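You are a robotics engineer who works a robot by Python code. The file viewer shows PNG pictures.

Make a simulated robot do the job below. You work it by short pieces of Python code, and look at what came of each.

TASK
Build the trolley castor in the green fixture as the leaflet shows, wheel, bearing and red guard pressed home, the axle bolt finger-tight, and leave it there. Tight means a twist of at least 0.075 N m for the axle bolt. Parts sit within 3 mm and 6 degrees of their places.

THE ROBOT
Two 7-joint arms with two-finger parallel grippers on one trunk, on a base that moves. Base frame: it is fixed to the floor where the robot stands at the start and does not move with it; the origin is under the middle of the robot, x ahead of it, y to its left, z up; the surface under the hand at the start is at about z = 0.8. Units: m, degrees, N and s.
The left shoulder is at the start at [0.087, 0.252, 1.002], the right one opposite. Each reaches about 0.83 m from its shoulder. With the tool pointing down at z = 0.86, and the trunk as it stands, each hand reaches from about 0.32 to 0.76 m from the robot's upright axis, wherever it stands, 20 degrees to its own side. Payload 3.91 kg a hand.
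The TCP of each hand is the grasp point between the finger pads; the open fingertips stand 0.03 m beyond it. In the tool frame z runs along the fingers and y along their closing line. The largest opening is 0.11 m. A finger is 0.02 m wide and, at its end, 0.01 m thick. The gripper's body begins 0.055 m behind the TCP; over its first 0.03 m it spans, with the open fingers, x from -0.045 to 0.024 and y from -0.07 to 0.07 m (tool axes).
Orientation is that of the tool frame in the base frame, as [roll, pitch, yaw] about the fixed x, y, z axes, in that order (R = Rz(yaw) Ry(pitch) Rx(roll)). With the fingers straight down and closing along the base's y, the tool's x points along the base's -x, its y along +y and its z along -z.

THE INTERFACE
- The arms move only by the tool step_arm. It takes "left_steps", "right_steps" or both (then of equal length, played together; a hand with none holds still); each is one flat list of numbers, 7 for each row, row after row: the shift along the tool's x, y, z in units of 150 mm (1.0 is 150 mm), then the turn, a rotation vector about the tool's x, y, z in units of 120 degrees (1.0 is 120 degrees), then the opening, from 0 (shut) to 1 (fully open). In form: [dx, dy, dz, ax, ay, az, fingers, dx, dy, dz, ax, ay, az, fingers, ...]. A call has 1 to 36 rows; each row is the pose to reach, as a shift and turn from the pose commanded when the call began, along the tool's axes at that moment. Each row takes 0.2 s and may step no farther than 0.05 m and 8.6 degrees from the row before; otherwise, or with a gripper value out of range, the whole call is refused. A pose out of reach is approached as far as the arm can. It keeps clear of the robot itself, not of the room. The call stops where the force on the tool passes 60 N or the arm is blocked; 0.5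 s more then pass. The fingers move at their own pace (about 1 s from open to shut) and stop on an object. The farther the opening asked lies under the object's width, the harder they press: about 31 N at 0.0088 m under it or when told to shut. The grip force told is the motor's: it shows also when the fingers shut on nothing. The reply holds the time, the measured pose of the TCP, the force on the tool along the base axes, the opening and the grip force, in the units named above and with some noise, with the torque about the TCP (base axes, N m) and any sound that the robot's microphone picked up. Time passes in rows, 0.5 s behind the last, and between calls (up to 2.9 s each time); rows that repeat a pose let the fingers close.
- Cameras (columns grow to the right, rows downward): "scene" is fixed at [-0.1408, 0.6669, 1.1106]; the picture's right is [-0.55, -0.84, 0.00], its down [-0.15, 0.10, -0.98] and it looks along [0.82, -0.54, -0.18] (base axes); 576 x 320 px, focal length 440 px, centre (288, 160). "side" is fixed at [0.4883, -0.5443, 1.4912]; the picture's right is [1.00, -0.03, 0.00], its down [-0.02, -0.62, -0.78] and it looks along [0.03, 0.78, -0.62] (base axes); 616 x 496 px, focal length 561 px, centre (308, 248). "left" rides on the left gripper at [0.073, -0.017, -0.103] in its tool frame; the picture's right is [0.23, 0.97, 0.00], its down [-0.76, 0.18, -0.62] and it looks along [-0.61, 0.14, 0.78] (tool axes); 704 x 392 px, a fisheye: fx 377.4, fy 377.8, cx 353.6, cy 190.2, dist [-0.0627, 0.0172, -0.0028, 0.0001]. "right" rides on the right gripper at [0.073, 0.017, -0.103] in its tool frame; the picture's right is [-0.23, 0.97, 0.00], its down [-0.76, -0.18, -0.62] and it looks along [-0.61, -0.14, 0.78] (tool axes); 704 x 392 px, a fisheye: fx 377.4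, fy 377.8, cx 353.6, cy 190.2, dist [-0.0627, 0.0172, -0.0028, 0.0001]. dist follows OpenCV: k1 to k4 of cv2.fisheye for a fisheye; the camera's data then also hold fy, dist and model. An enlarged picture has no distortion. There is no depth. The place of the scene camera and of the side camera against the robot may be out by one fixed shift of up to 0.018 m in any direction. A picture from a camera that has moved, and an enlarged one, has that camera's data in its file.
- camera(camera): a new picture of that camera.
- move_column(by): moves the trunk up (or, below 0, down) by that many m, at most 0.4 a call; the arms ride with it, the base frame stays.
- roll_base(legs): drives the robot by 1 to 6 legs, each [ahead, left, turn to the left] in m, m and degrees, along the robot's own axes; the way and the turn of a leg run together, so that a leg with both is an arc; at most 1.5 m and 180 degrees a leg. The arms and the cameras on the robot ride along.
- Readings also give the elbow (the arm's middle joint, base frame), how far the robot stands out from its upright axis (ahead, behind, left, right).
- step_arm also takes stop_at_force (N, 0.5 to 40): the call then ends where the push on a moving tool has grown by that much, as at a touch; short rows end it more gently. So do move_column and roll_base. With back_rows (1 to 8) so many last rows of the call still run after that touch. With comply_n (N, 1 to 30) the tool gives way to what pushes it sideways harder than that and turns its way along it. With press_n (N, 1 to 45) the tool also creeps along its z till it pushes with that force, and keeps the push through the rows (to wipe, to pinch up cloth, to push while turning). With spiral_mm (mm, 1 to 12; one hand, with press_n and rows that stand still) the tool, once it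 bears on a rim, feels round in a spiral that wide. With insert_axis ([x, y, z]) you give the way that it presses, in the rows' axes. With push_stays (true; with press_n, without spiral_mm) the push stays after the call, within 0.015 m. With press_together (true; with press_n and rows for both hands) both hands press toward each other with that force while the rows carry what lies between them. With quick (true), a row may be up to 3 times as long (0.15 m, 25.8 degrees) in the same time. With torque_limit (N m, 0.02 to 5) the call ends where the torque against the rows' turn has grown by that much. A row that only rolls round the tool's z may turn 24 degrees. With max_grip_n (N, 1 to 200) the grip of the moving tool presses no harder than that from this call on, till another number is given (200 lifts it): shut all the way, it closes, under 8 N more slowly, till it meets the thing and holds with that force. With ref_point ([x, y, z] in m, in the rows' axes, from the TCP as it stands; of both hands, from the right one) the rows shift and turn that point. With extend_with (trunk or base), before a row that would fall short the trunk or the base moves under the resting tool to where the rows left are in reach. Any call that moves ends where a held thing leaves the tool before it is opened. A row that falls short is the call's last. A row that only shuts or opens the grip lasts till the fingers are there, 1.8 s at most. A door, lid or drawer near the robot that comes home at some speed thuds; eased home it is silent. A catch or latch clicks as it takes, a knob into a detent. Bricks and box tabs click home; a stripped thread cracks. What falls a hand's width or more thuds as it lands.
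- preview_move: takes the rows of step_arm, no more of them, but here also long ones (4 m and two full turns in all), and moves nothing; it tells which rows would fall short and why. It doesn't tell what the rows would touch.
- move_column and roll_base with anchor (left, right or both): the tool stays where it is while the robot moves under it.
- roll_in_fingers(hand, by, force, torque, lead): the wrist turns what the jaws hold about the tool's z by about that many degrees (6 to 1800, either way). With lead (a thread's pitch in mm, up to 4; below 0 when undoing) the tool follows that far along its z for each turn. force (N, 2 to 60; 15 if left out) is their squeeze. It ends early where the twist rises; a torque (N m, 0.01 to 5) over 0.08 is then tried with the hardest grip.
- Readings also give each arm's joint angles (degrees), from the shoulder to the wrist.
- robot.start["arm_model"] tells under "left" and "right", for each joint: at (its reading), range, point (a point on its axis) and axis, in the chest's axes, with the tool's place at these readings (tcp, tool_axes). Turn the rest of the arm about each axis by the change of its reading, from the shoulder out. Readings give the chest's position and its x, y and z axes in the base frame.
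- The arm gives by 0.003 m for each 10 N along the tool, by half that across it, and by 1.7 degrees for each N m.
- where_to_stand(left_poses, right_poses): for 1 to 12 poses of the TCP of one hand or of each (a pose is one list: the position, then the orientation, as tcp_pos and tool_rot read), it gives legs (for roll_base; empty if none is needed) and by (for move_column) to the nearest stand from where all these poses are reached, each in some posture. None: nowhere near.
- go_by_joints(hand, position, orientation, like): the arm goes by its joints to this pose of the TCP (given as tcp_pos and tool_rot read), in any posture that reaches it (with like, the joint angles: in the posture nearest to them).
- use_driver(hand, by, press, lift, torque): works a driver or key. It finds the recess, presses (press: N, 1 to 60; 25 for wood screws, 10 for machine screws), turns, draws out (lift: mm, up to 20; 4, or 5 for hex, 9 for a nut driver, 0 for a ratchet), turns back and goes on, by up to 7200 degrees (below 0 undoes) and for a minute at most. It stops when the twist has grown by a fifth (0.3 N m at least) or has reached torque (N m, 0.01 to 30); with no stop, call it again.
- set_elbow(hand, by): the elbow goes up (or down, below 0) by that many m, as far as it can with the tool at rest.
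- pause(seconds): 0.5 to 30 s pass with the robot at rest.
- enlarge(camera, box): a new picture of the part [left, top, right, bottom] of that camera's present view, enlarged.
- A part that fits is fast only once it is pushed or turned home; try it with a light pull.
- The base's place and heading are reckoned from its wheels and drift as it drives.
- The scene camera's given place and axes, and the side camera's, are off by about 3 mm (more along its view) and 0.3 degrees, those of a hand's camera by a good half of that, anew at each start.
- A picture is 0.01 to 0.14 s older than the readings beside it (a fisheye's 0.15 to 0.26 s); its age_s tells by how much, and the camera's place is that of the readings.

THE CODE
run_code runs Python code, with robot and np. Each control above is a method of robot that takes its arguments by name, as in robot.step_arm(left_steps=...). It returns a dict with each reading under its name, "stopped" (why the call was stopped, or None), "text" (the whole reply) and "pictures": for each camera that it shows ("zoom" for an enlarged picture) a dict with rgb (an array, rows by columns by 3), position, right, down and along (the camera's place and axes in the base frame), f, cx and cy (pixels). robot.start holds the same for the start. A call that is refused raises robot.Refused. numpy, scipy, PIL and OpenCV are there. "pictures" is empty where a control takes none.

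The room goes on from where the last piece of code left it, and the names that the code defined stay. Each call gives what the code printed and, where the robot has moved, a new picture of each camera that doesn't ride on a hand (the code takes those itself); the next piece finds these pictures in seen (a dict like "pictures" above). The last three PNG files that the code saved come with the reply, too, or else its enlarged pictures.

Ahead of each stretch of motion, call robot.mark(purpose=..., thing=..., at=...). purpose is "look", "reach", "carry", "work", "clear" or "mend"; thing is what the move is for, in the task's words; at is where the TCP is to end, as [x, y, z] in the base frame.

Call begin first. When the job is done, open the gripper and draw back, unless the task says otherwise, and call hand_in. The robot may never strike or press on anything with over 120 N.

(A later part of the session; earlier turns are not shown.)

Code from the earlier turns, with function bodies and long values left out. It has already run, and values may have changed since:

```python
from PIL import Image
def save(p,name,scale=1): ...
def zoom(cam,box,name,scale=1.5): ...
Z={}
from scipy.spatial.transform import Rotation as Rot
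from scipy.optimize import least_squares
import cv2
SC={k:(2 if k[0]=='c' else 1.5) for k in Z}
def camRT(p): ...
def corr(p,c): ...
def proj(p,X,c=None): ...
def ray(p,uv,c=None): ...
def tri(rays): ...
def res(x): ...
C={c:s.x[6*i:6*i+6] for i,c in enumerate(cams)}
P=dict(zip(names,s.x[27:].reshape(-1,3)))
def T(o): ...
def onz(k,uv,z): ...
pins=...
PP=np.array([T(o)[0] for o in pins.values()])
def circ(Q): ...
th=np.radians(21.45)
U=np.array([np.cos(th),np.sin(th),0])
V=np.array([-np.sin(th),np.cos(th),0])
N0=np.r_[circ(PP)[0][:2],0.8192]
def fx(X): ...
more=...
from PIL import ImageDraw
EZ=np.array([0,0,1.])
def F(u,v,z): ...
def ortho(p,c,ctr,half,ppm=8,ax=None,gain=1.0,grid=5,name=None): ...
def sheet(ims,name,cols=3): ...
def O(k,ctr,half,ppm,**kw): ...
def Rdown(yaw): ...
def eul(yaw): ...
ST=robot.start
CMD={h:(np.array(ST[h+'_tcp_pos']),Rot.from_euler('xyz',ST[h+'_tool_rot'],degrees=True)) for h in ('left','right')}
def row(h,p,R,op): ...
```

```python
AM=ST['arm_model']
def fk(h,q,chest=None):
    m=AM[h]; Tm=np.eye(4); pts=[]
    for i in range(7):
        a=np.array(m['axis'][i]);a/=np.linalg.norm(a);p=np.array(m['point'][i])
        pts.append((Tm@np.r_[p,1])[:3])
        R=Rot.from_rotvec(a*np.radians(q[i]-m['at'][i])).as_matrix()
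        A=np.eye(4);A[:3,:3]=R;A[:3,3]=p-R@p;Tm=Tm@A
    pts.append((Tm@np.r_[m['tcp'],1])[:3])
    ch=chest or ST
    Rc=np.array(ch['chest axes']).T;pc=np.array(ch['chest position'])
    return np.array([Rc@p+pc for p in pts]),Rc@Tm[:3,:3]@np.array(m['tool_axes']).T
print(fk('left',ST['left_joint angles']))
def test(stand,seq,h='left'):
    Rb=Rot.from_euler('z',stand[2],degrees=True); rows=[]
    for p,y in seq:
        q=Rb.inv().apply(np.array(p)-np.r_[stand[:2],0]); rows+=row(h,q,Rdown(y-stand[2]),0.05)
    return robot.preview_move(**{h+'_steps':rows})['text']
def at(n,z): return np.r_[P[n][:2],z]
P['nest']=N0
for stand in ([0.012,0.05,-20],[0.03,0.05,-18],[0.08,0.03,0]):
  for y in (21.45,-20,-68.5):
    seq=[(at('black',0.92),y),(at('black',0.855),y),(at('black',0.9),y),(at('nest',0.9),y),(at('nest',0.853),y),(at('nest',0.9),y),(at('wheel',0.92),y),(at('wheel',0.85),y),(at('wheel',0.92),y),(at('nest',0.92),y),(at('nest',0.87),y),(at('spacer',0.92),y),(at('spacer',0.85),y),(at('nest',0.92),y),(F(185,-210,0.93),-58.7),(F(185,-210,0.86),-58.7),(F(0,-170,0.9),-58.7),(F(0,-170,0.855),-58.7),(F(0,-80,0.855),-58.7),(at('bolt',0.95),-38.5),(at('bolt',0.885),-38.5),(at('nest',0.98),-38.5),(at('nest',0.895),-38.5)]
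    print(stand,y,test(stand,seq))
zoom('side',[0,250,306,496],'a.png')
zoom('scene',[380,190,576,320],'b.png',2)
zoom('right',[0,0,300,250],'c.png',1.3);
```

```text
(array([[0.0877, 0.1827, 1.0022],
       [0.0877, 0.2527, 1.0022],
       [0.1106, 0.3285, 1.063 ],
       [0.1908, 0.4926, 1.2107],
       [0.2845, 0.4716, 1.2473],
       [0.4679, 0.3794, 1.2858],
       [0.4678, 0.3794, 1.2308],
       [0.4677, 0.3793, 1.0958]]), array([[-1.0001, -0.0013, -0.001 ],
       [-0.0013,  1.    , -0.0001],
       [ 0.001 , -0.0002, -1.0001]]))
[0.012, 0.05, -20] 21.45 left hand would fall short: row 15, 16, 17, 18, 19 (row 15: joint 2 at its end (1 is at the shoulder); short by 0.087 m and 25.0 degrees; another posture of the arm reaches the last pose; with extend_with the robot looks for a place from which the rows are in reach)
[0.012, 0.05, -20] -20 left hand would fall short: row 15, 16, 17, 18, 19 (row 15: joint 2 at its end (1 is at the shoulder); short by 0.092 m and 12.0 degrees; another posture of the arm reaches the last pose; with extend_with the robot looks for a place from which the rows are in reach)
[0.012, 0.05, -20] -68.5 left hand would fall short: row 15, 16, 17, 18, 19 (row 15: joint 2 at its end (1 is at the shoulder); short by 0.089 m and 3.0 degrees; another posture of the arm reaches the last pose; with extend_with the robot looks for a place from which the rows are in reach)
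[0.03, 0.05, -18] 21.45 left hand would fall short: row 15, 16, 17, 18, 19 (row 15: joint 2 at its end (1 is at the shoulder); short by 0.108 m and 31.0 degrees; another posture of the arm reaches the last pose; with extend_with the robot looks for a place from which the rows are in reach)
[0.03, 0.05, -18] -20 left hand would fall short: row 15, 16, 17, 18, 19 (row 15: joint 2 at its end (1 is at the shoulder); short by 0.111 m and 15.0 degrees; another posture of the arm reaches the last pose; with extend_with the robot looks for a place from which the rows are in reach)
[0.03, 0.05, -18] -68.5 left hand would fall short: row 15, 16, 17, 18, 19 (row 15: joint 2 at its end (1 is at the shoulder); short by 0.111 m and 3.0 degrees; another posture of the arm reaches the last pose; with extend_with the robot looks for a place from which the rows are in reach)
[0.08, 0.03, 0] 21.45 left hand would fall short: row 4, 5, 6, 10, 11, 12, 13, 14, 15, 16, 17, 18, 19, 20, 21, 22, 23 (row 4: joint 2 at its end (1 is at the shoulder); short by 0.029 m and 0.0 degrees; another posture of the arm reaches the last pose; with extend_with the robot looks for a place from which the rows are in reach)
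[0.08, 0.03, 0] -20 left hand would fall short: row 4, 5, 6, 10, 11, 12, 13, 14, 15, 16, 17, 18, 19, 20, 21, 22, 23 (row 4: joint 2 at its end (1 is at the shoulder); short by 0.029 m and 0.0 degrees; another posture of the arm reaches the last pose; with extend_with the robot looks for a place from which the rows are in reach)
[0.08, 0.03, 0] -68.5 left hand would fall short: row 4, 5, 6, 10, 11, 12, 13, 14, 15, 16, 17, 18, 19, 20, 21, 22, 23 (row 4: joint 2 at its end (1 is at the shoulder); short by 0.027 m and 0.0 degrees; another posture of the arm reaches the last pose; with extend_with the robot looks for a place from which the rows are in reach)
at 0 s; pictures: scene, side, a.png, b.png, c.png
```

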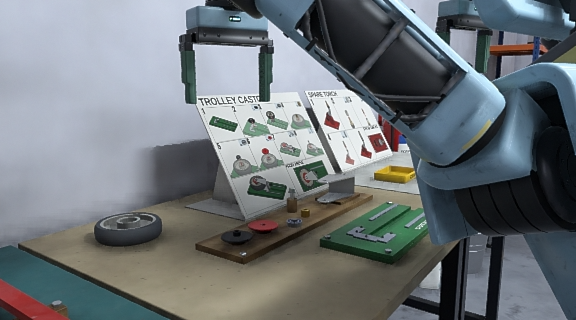

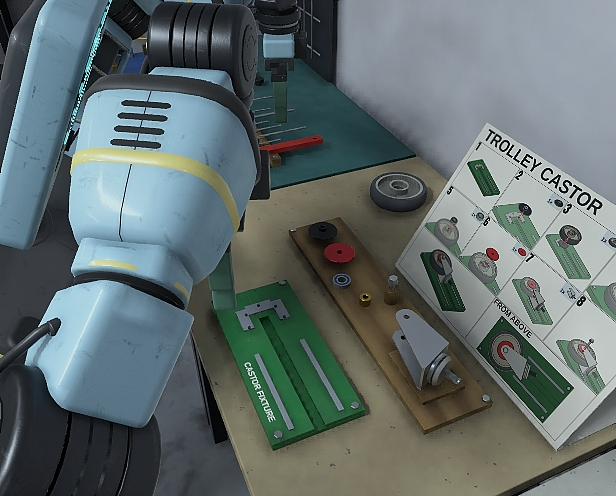

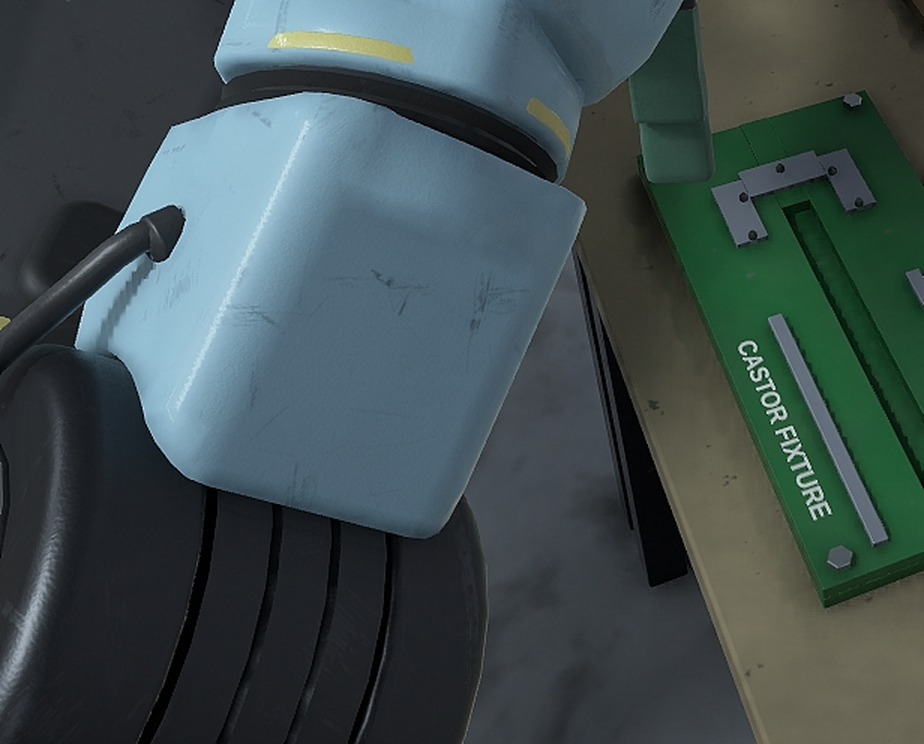

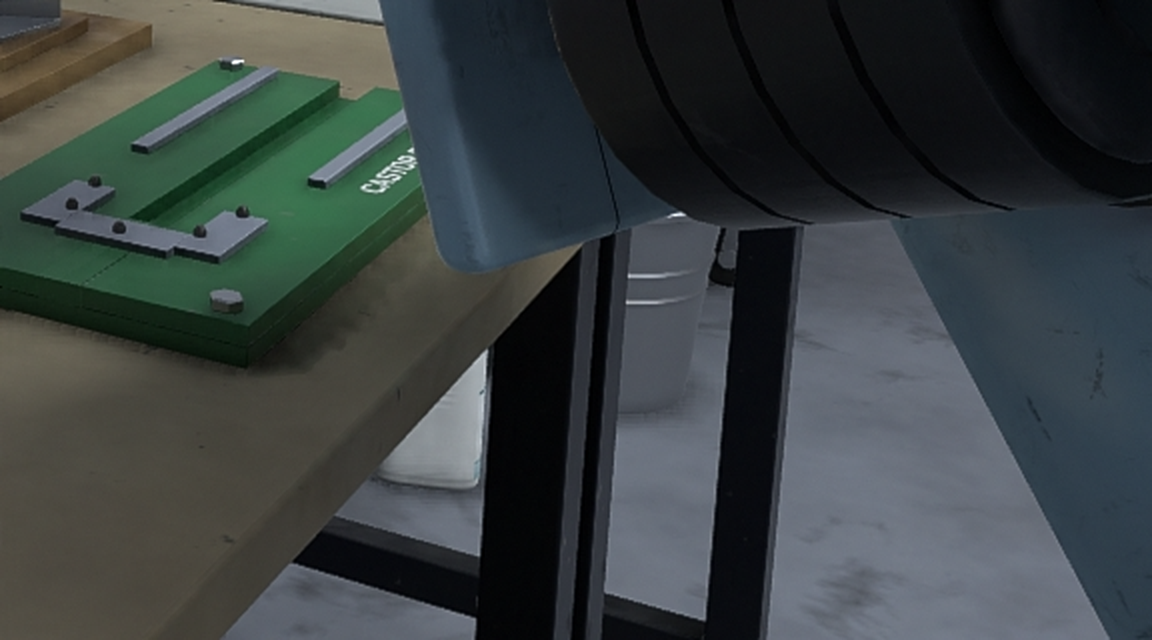

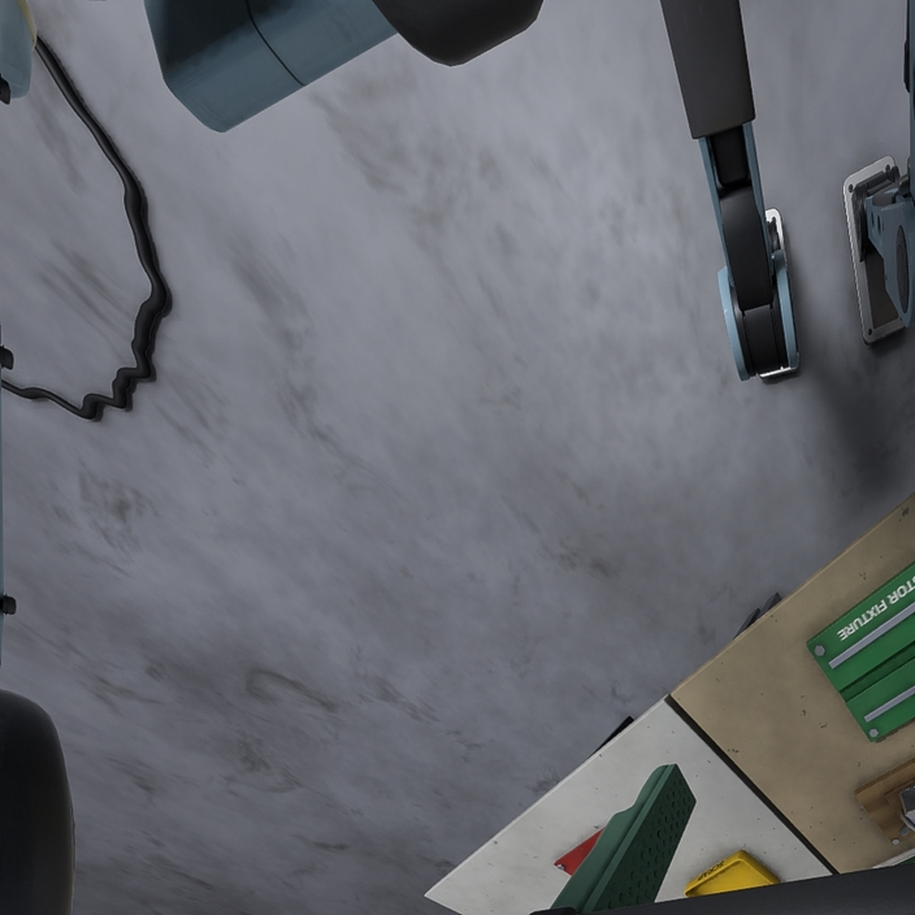

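```python
def swivel(pts):
    S,E,W=pts[1],pts[3],pts[5]; a=(W-S)/np.linalg.norm(W-S); up=EZ-a*(a@EZ); up/=np.linalg.norm(up); lf=np.cross(up,a)
    return np.degrees(np.arctan2((E-S)@lf,(E-S)@up))
def ik(h,p,R,sw,q0,chest=None):
    def f(q):
        pts,Rm=fk(h,q,chest)
        return np.r_[(pts[-1]-p)*1000,np.degrees((Rot.from_matrix(Rm)*R.inv()).as_rotvec())*5,((swivel(pts)-sw+180)%360-180)]
    s=least_squares(f,q0,max_nfev=40); return s.x,s.cost
print(swivel(fk('left',ST['left_joint angles'])[0]),swivel(fk('right',ST['right_joint angles'])[0]))
def show(stand,h,lst,sws,q0):
    Rb=Rot.from_euler('z',stand[2],degrees=True)
    for n,p,y in lst:
        pp=Rb.inv().apply(np.array(p)-np.r_[stand[:2],0]); q=np.array(q0,float)
        for sw in sws:
            q,c=ik(h,pp,Rdown(y-stand[2]),sw,q)
            rg=np.array(AM[h]['range']); m=np.minimum(q-rg[:,0],rg[:,1]-q)
            print(' ',n,sw,np.round(q).astype(int),'margin',int(m.min()),'elbow',np.round(Rb.apply(fk(h,q)[0][3])+np.r_[stand[:2],0],2),'BAD' if c>1 else '')
lst=[('black',at('black',0.855),0),('nest',at('nest',0.87),0),('wheel',at('wheel',0.85),0),('spacer',at('spacer',0.85),0),('bolt',at('bolt',0.885),0),('fork',F(185,-210,0.86),-58)]
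for stand in ([0,0,0],[0.012,0.05,-20],[0,0,-25]):
    print(stand); show(stand,'left',lst,[30,50,70,90,110],ST['left_joint angles'])
```

```text
70.28299047916474 -87.14897278329074
[0, 0, 0]
  black 30 [ -3 152  13  98 141 -52  20] margin -4 elbow [0.29 0.4  1.22] 
  black 50 [ -9 138  30  98 122 -64  32] margin 8 elbow [0.29 0.46 1.17] 
  black 70 [-24 128  55  98 107 -78  38] margin 19 elbow [0.29 0.5  1.1 ] 
  black 90 [-48 123  88  98  94 -93  41] margin 18 elbow [0.29 0.52 1.03] 
  black 110 [ -72  127  122   98   82 -109   41] margin -6 elbow [0.3  0.5  0.95] 
  nest 30 [  0 168  38 118 137 -47  61] margin -21 elbow [0.3  0.3  1.26] 
  nest 50 [-13 157  53 118 120 -60  74] margin -9 elbow [0.33 0.36 1.2 ] 
  nest 70 [-29 149  72 118 107 -77  82] margin -1 elbow [0.36 0.4  1.12] 
  nest 90 [-49 147  94 118  98 -94  86] margin 0 elbow [0.38 0.41 1.03] 
  nest 110 [ -67  151  115  118   89 -112   87] margin -4 elbow [0.39 0.39 0.95] 
  wheel 30 [-46 157  35  11 142 -86 -17] margin -9 elbow [0.4  0.37 1.02] BAD
  wheel 50 [-48 155  63  11 115 -88 -15] margin -8 elbow [0.4  0.37 1.02] BAD
  wheel 70 [-51 155  94  11  85 -91 -15] margin -7 elbow [0.4  0.37 1.02] BAD
  wheel 90 [-52 155 100  11  79 -92 -15] margin -7 elbow [0.4  0.37 1.02] BAD
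  wheel 110 [-52 155 104  11  76 -92 -15] margin -7 elbow [0.4  0.37 1.02] BAD
  spacer 30 [-18 172  32  80 144 -59  35] margin -24 elbow [0.37 0.29 1.18] 
  spacer 50 [-26 162  50  80 125 -68  45] margin -15 elbow [0.38 0.33 1.14] 
  spacer 70 [-37 156  69  80 108 -80  51] margin -8 elbow [0.39 0.36 1.08] 
  spacer 90 [-51 154  91  80  93 -93  54] margin -6 elbow [0.4  0.37 1.02] 
  spacer 110 [ -64  156  112   80   78 -106   53] margin -9 elbow [0.4  0.36 0.96] 
  bolt 30 [-21 174  32  64 148 -69  28] margin -27 elbow [0.38 0.27 1.16] 
  bolt 50 [-28 167  51  64 128 -76  36] margin -19 elbow [0.39 0.31 1.13] 
  bolt 70 [-37 162  71  64 111 -85  42] margin -14 elbow [0.4  0.33 1.09] 
  bolt 90 [-48 160  91  64  94 -96  44] margin -13 elbow [0.41 0.34 1.04] 
  bolt 110 [ -58  162  112   64   77 -107   43] margin -15 elbow [0.41 0.33 0.99] 
  fork 30 [-45 201  40  11 144 -88 -30] margin -54 elbow [0.39 0.11 1.03] BAD
  fork 50 [-48 200  73  11 110 -91 -28] margin -52 elbow [0.39 0.11 1.03] BAD
  fork 70 [-50 200  92  11  90 -93 -28] margin -52 elbow [0.39 0.11 1.03] BAD
  fork 90 [-51 200 102  11  80 -94 -28] margin -52 elbow [0.39 0.11 1.03] BAD
  fork 110 [-52 200 109  11  73 -95 -28] margin -52 elbow [0.39 0.11 1.03] BAD
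[0.012, 0.05, -20]
  black 30 [ 23 143 -17 120 134 -44  28] margin 3 elbow [0.33 0.42 1.25] 
  black 50 [ 29 127 -10 120 117 -59  41] margin 20 elbow [0.32 0.49 1.19] 
  black 70 [ 33 110  -3 120 105 -75  48] margin 23 elbow [0.32 0.54 1.11] 
  black 90 [ 21  94  20 120  96 -93  51] margin 22 elbow [0.33 0.56 1.03] 
  black 110 [  53   77   -1  120   87 -111   52] margin 4 elbow [0.34 0.54 0.94] 
  nest 30 [ 12 158  26 135 132 -41  77] margin -10 elbow [0.36 0.31 1.28] 
  nest 50 [  0 143  41 135 117 -57  91] margin 4 elbow [0.41 0.37 1.21] 
  nest 70 [-19 131  63 135 107 -75  99] margin 8 elbow [0.45 0.41 1.13] 
  nest 90 [-46 128  93 135 101 -93 103] margin 8 elbow [0.48 0.41 1.04] 
  nest 110 [ -72  133  123  135   95 -112  106] margin -6 elbow [0.48 0.39 0.94] 
  wheel 30 [ -8 131  -4  61 147 -66  -6] margin 15 elbow [0.43 0.44 1.14] 
  wheel 50 [ -9 121  15  61 127 -74   2] margin 25 elbow [0.42 0.47 1.11] 
  wheel 70 [-19 113  41  61 109 -83   7] margin 32 elbow [0.41 0.49 1.07] 
  wheel 90 [-44 108  82  61  92 -93   9] margin 21 elbow [0.41 0.5  1.02] 
  wheel 110 [ -73  111  127   61   75 -104    8] margin -6 elbow [0.41 0.5  0.98] 
  spacer 30 [ -2 155  16 104 139 -49  48] margin -7 elbow [0.42 0.31 1.22] 
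  spacer 50 [-10 141  34 104 120 -62  61] margin 6 elbow [0.44 0.37 1.17] 
  spacer 70 [-25 130  57 104 106 -77  67] margin 16 elbow [0.46 0.41 1.1 ] 
  spacer 90 [-49 126  89 104  94 -93  70] margin 17 elbow [0.47 0.42 1.02] 
  spacer 110 [ -73  130  121  104   82 -109   70] margin -6 elbow [0.47 0.41 0.94] 
  bolt 30 [ -4 155  17  92 144 -57  40] margin -8 elbow [0.43 0.31 1.22] 
  bolt 50 [-11 143  35  92 125 -68  51] margin 4 elbow [0.45 0.36 1.17] 
  bolt 70 [-24 133  59  92 110 -81  59] margin 13 elbow [0.47 0.39 1.11] 
  bolt 90 [-45 129  88  92  96 -96  62] margin 17 elbow [0.48 0.4  1.04] 
  bolt 110 [ -65  133  119   93   83 -111   62] margin 0 elbow [0.49 0.39 0.97] 
  fork 30 [-24 173  31  63 147 -67 -12] margin -26 elbow [0.47 0.18 1.15] 
  fork 50 [-30 166  50  63 127 -74  -3] margin -18 elbow [0.49 0.21 1.12] 
  fork 70 [-39 161  70  63 109 -83   2] margin -13 elbow [0.51 0.23 1.08] 
  fork 90 [-50 159  91  63  93 -94   4] margin -11 elbow [0.51 0.23 1.03] 
  fork 110 [ -60  161  112   63   76 -105    3] margin -13 elbow [0.51 0.23 0.98] 
[0, 0, -25]
  black 30 [ 33 140 -35 117 135 -45  16] margin 6 elbow [0.31 0.38 1.25] 
  black 50 [ 47 127 -33 117 118 -59  30] margin 20 elbow [0.29 0.45 1.19] 
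  black 70 [ 66 113 -39 117 105 -76  37] margin 27 elbow [0.28 0.49 1.11] 
  black 90 [109 103 -69 117  96 -93  40] margin 21 elbow [0.29 0.51 1.03] 
  black 110 [ 179  106 -126  117   86 -111   40] margin -9 elbow [0.3  0.5  0.94] 
  nest 30 [ 23 152   7 141 130 -40  68] margin -4 elbow [0.33 0.29 1.28] 
  nest 50 [ 18 134  18 141 116 -56  83] margin 2 elbow [0.37 0.36 1.22] 
  nest 70 [  3 118  39 141 108 -74  90] margin 2 elbow [0.41 0.4  1.13] 
  nest 90 [-38 109  86 141 102 -93  95] margin 2 elbow [0.43 0.41 1.04] 
  nest 110 [ -84  116  137  142   98 -112   99] margin -17 elbow [0.45 0.39 0.94] 
  wheel 30 [ -6 123 -10  50 148 -71 -15] margin 15 elbow [0.43 0.39 1.12] 
  wheel 50 [ -5 115   7  50 128 -77  -8] margin 32 elbow [0.42 0.41 1.09] 
  wheel 70 [-13 107  33  50 110 -85  -4] margin 30 elbow [0.41 0.43 1.06] 
  wheel 90 [-39 103  77  50  92 -93  -3] margin 21 elbow [0.41 0.44 1.02] 
  wheel 110 [ -74  104  129   50   73 -102   -4] margin -7 elbow [0.42 0.43 0.98] 
  spacer 30 [  6 147   2 109 137 -47  41] margin 0 elbow [0.41 0.29 1.23] 
  spacer 50 [  3 131  17 109 119 -61  54] margin 15 elbow [0.42 0.35 1.18] 
  spacer 70 [-11 118  41 109 106 -76  61] margin 29 elbow [0.43 0.39 1.11] 
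  spacer 90 [-45 110  85 109  94 -93  64] margin 20 elbow [0.44 0.41 1.02] 
  spacer 110 [ -83  116  133  109   83 -110   64] margin -17 elbow [0.45 0.39 0.94] 
  bolt 30 [  5 148   4  97 143 -56  33] margin 0 elbow [0.42 0.28 1.23] 
  bolt 50 [  1 134  21  97 125 -67  46] margin 13 elbow [0.43 0.34 1.18] 
  bolt 70 [-12 121  45  97 110 -81  53] margin 25 elbow [0.44 0.37 1.12] 
  bolt 90 [-40 115  83  97  97 -96  57] margin 19 elbow [0.46 0.39 1.04] 
  bolt 110 [ -71  118  125   97   84 -111   57] margin -4 elbow [0.47 0.37 0.97] 
  fork 30 [-17 162  24  75 145 -61 -14] margin -14 elbow [0.47 0.16 1.18] 
  fork 50 [-24 152  43  75 126 -70  -4] margin -4 elbow [0.49 0.2  1.14] 
  fork 70 [-35 145  65  75 109 -82   2] margin 2 elbow [0.51 0.23 1.09] 
  fork 90 [-49 142  90  75  93 -94   5] margin 4 elbow [0.52 0.24 1.03] 
  fork 110 [ -64  145  115   75   78 -107    4] margin 2 elbow [0.52 0.23 0.97]
at 0 s; pictures: none, as the robot has not moved
```

```python
y=-38.55
seq=[(at('black',0.92),y),(at('black',0.855),y),(at('black',0.9),y),(at('nest',0.9),y),(at('nest',0.853),y),(at('nest',0.9),y),(at('wheel',0.92),y),(at('wheel',0.845),y),(at('wheel',0.92),y),(at('nest',0.92),y),(at('nest',0.86),y),(at('spacer',0.92),y),(at('spacer',0.85),y),(at('nest',0.92),y),(F(185,-210,0.94),-58.7),(F(185,-210,0.85),-58.7),(F(0,-175,0.9),-58.7),(F(0,-175,0.85),-58.7),(F(0,-80,0.85),-58.7),(at('bolt',0.97),y),(at('bolt',0.885),y),(at('nest',0.98),y),(at('nest',0.895),y),(at('nest',0.895),y+65),(at('nest',0.895),y-65)]
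for stand in ([-0.036,0.0635,-35],[-0.05,0.08,-38],[-0.05,0.09,-38.5],[-0.04,0.07,-38.5]):
    print(stand,test(stand,seq))
lst=[('black',at('black',0.855),y),('nest',at('nest',0.87),y),('wheel',at('wheel',0.85),y),('wheel up',at('wheel',0.92),y),('fork',F(185,-210,0.86),-58.7),('forkset',F(0,-175,0.86),-58.7)]
show([-0.05,0.085,-38.5],'left',lst,[50,65,80],ST['left_joint angles'])
```

```text
[-0.036, 0.0635, -35] every row is in reach
[-0.05, 0.08, -38] every row is in reach
[-0.05, 0.09, -38.5] every row is in reach
[-0.04, 0.07, -38.5] every row is in reach
  black 50 [ 57 129 -46 117 118 -59  -3] margin 17 elbow [0.31 0.47 1.19] 
  black 65 [ 73 121 -51 117 108 -71   3] margin 26 elbow [0.3  0.51 1.13] 
  black 80 [ 95 114 -62 117 100 -84   6] margin 26 elbow [0.3  0.53 1.07] 
  nest 50 [ 22 132  10 137 116 -57  48] margin 7 elbow [0.39 0.37 1.22] 
  nest 65 [ 16 119  22 137 109 -70  54] margin 7 elbow [0.42 0.4  1.15] 
  nest 80 [ -3 108  46 137 104 -84  58] margin 7 elbow [0.44 0.41 1.09] 
  wheel 50 [ 21 110 -20  54 128 -76 -42] margin 36 elbow [0.42 0.44 1.1 ] 
  wheel 65 [ 27 104 -12  54 114 -82 -38] margin 33 elbow [0.41 0.46 1.07] 
  wheel 80 [ 31  98  -3  54 101 -89 -36] margin 26 elbow [0.41 0.47 1.04] 
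  wheel up 50 [ 22 115 -19  50 131 -83 -44] margin 31 elbow [0.41 0.43 1.13] 
  wheel up 65 [ 26 110  -9  50 117 -89 -41] margin 26 elbow [0.41 0.45 1.1 ] 
  wheel up 80 [ 27 104   4  50 103 -95 -38] margin 20 elbow [0.41 0.45 1.08] 
  fork 50 [-24 145  39  67 127 -73  -5] margin 1 elbow [0.49 0.2  1.12] 
  fork 65 [-32 140  56  67 114 -80  -1] margin 7 elbow [0.5  0.22 1.09] 
  fork 80 [-41 137  75  67 101 -88   2] margin 10 elbow [0.51 0.23 1.05] 
  forkset 50 [-12 146  40 106 121 -62  29] margin 0 elbow [0.46 0.22 1.18] 
  forkset 65 [-23 138  56 106 110 -73  34] margin 8 elbow [0.49 0.24 1.13] 
  forkset 80 [-37 134  76 106 101 -85  38] margin 13 elbow [0.5  0.25 1.07]
at 0 s; pictures: scene, side
```

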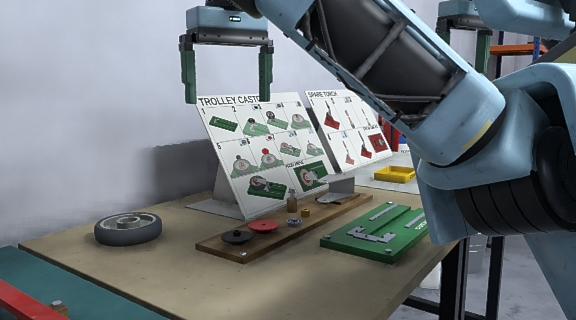

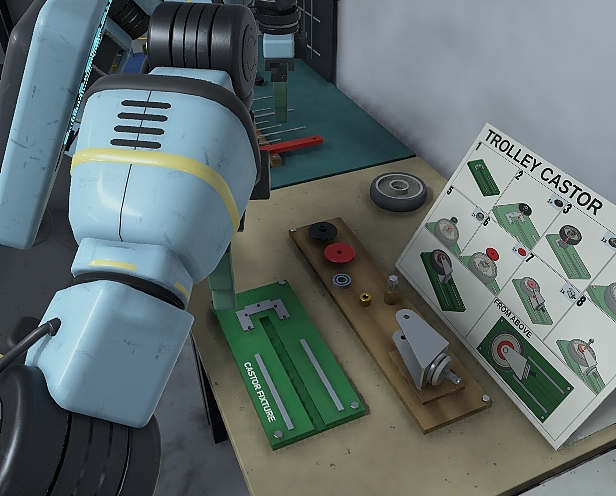

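```python
robot.mark(purpose='reach',thing='black guard',at=[0.542,0.336,0.857])
r=robot.roll_base(legs=[[-0.068,0.068,-38.0]],anchor='left'); print(r['text']); LAST=r
for k,p in r['pictures'].items(): print(k,{a:b for a,b in p.items() if a!='rgb'})
```

```text
t: 5.7
left_tcp_pos: [0.4644, 0.3861, 1.0956]
left_tool_rot: [180.0, 0.1, -179.3]
left_wrist_force: [-0.2, -0.5, -0.7]
left_moment: [-0.01, -0.01, -0.02]
left_opening: 0.1101
left_finger_force: 0.0
left_joint angles: [89.2, 127.2, -22.6, 107.2, 124.3, -115.4, 38.7]
left_elbow: [0.2363, 0.5332, 1.1394]
right_tcp_pos: [0.2308, -0.2528, 1.143]
right_tool_rot: [179.8, 0.0, 142.8]
right_wrist_force: [-0.6, 0.6, -0.7]
right_moment: [-0.01, -0.01, 0.0]
right_opening: 0.11
right_finger_force: 0.0
right_joint angles: [160.2, 24.9, -75.5, 91.2, -54.6, 115.2, -101.3]
right_elbow: [0.0128, -0.415, 1.1861]
trunk travel left (down, up): [-0.261, 0.253]
robot x, y, heading: [-0.0447, 0.0835, -37.2]
stands out: [0.464, 0.32, 0.611, 0.438]
chest position: [0.0167, 0.0421, 1.0145]
chest axes: [[0.6481, -0.4906, -0.5825], [0.6035, 0.7974, -0.0001], [0.4645, -0.3515, 0.8128]]
at 6 s; pictures: scene, side
```

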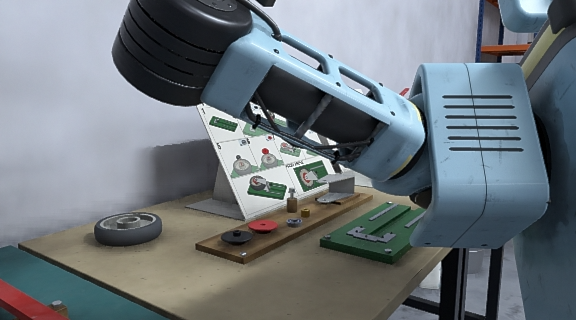

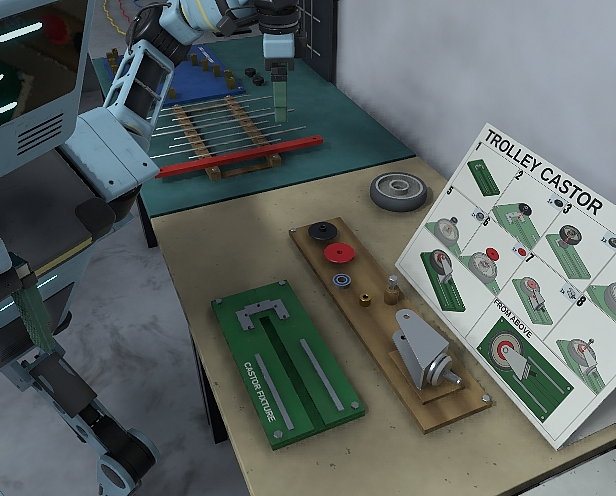

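```python
for k,p in seen.items(): print(k,{a:b for a,b in p.items() if a!='rgb'})
def fish(p,X,c=None):
    R,t=corr(p,c); q=(np.atleast_2d(X)-t)@R; rr=np.hypot(q[:,0],q[:,1]); th=np.arctan2(rr,q[:,2]); k=p['dist']
    td=th*(1+k[0]*th**2+k[1]*th**4+k[2]*th**6+k[3]*th**8)
    return np.stack([p['f']*td*q[:,0]/rr+p['cx'],p['fy']*td*q[:,1]/rr+p['cy']],1)
SZ={'left':(704,392),'right':(704,392),'side':(616,496),'scene':(576,320)}
def look(cam,X,rad,key=None,name=None,scale=None,full=None):
    p=full or (robot.camera(camera=cam)['pictures'][cam] if cam in('left','right') else ST['pictures'][cam])
    uv=(fish if 'dist' in p else proj)(p,X,C[cam[0]])[0]
    h=p['f']*rad/np.linalg.norm(X-p['position']); W,H=SZ[cam]
    box=[max(0,uv[0]-h),max(0,uv[1]-h),min(W,uv[0]+h),min(H,uv[1]+h)]
    z=robot.enlarge(camera=cam,box=[int(round(b)) for b in box])['pictures']['zoom']
    scale=scale or (2 if cam=='scene' else 1.5)
    if key: Z[key]=z; SC[key]=scale
    if name: save(z,name,scale)
    return z
pl=robot.camera(camera='left'); print(pl['text']); pl=pl['pictures']['left']; save(pl,'a.png',1.5)
look('left',P['red'],0.11,'l3','b.png',full=pl)
pr=robot.camera(camera='right')['pictures']['right']; save(pr,'c.png',1.5)
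print({a:b for a,b in Z['l3'].items() if a!='rgb'})
for i in range(4):
    p=robot.camera(camera='left')['pictures']['left']; print(p['position'],p['along'],p['right'])
```

```text
scene {'position': array([-0.1408,  0.667 ,  1.1106]), 'right': array([-0.5465, -0.8375,  0.    ]), 'down': array([-0.15  ,  0.0979, -0.9838]), 'along': array([ 0.8239, -0.5376, -0.1791]), 'f': 439.6, 'cx': 288.0, 'cy': 160.0, 'age_s': 0.082}
side {'position': array([ 0.4883, -0.5443,  1.4912]), 'right': array([ 0.9994, -0.0345,  0.    ]), 'down': array([-0.0214, -0.6215, -0.7831]), 'along': array([ 0.027 ,  0.7827, -0.6218]), 'f': 560.8, 'cx': 308.0, 'cy': 248.0, 'age_s': 0.063}
taken
{'position': array([0.3917, 0.3686, 1.1992]), 'right': array([-0.2405,  0.9707, -0.001 ]), 'down': array([0.7585, 0.1886, 0.6238]), 'along': array([ 0.6057,  0.1493, -0.7816]), 'f': 976.3, 'cx': 783.3, 'cy': 693.8, 'age_s': 0.213}
[0.3917 0.3686 1.1992] [ 0.6057  0.1493 -0.7816] [-0.2405  0.9707 -0.001 ]
[0.3917 0.3686 1.1992] [ 0.6057  0.1493 -0.7816] [-0.2405  0.9707 -0.001 ]
[0.3917 0.3686 1.1992] [ 0.6057  0.1493 -0.7816] [-0.2405  0.9707 -0.001 ]
[0.3917 0.3686 1.1992] [ 0.6057  0.1493 -0.7816] [-0.2405  0.9707 -0.001 ]
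at 6 s; pictures: a.png, b.png, c.png
```

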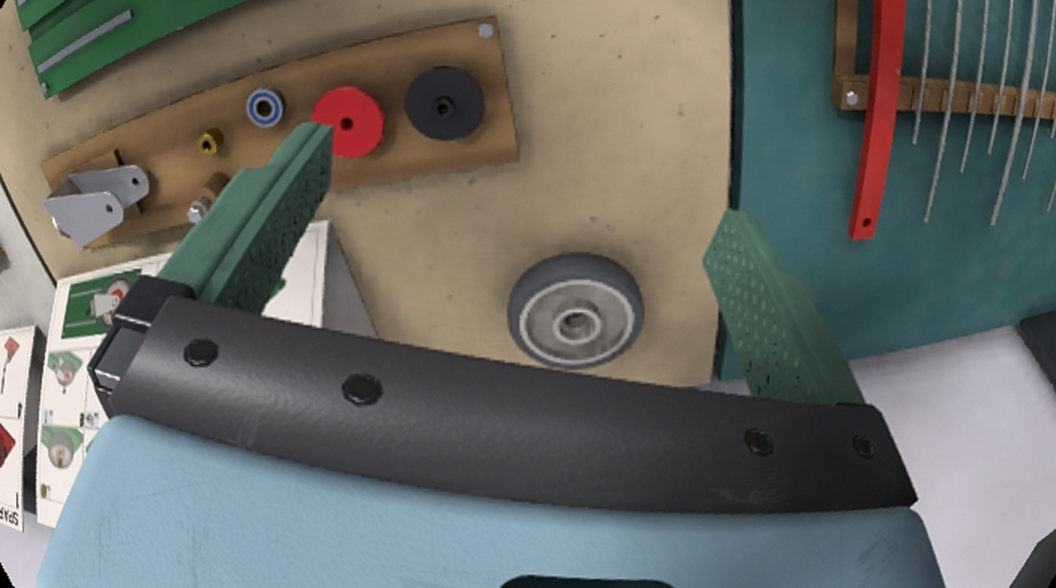

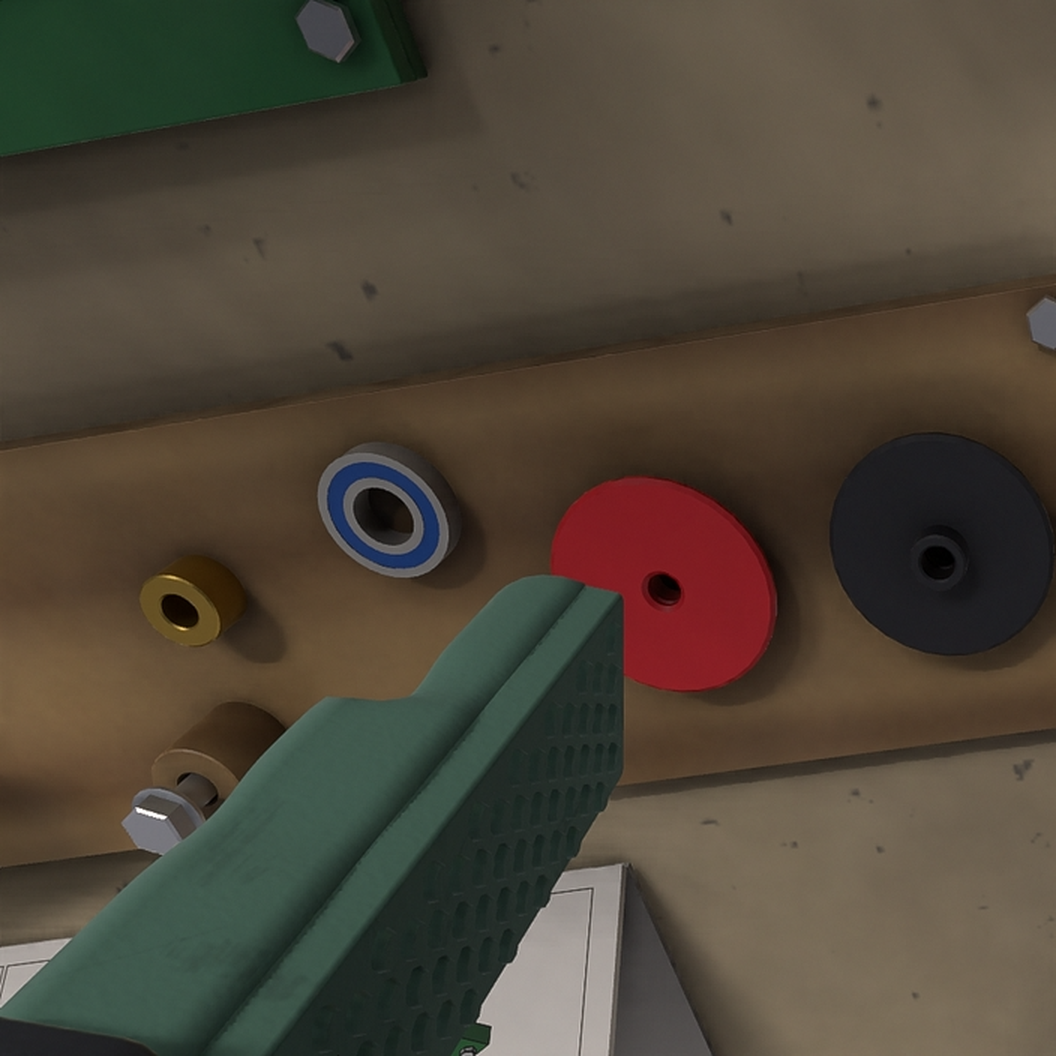

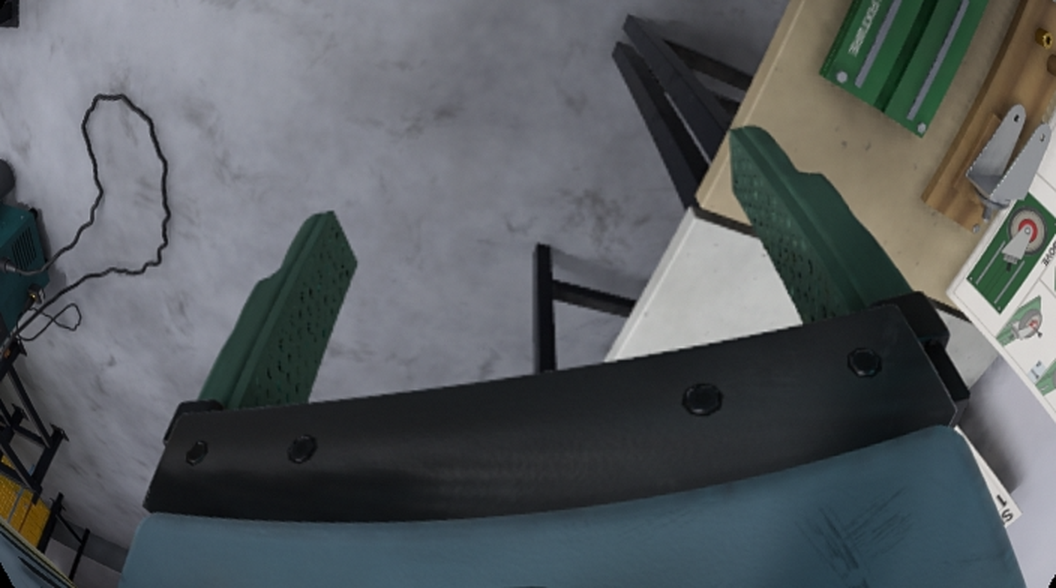

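```python
look('left',P['wheel'],0.07,'l4','a.png',full=pl)
look('left',F(110,-100,0.83),0.12,'l5','b.png',full=pl)
look('right',F(90,-150,0.83),0.15,'r4','c.png',full=pr);
```

```text
at 6 s; pictures: a.png, b.png, c.png
```

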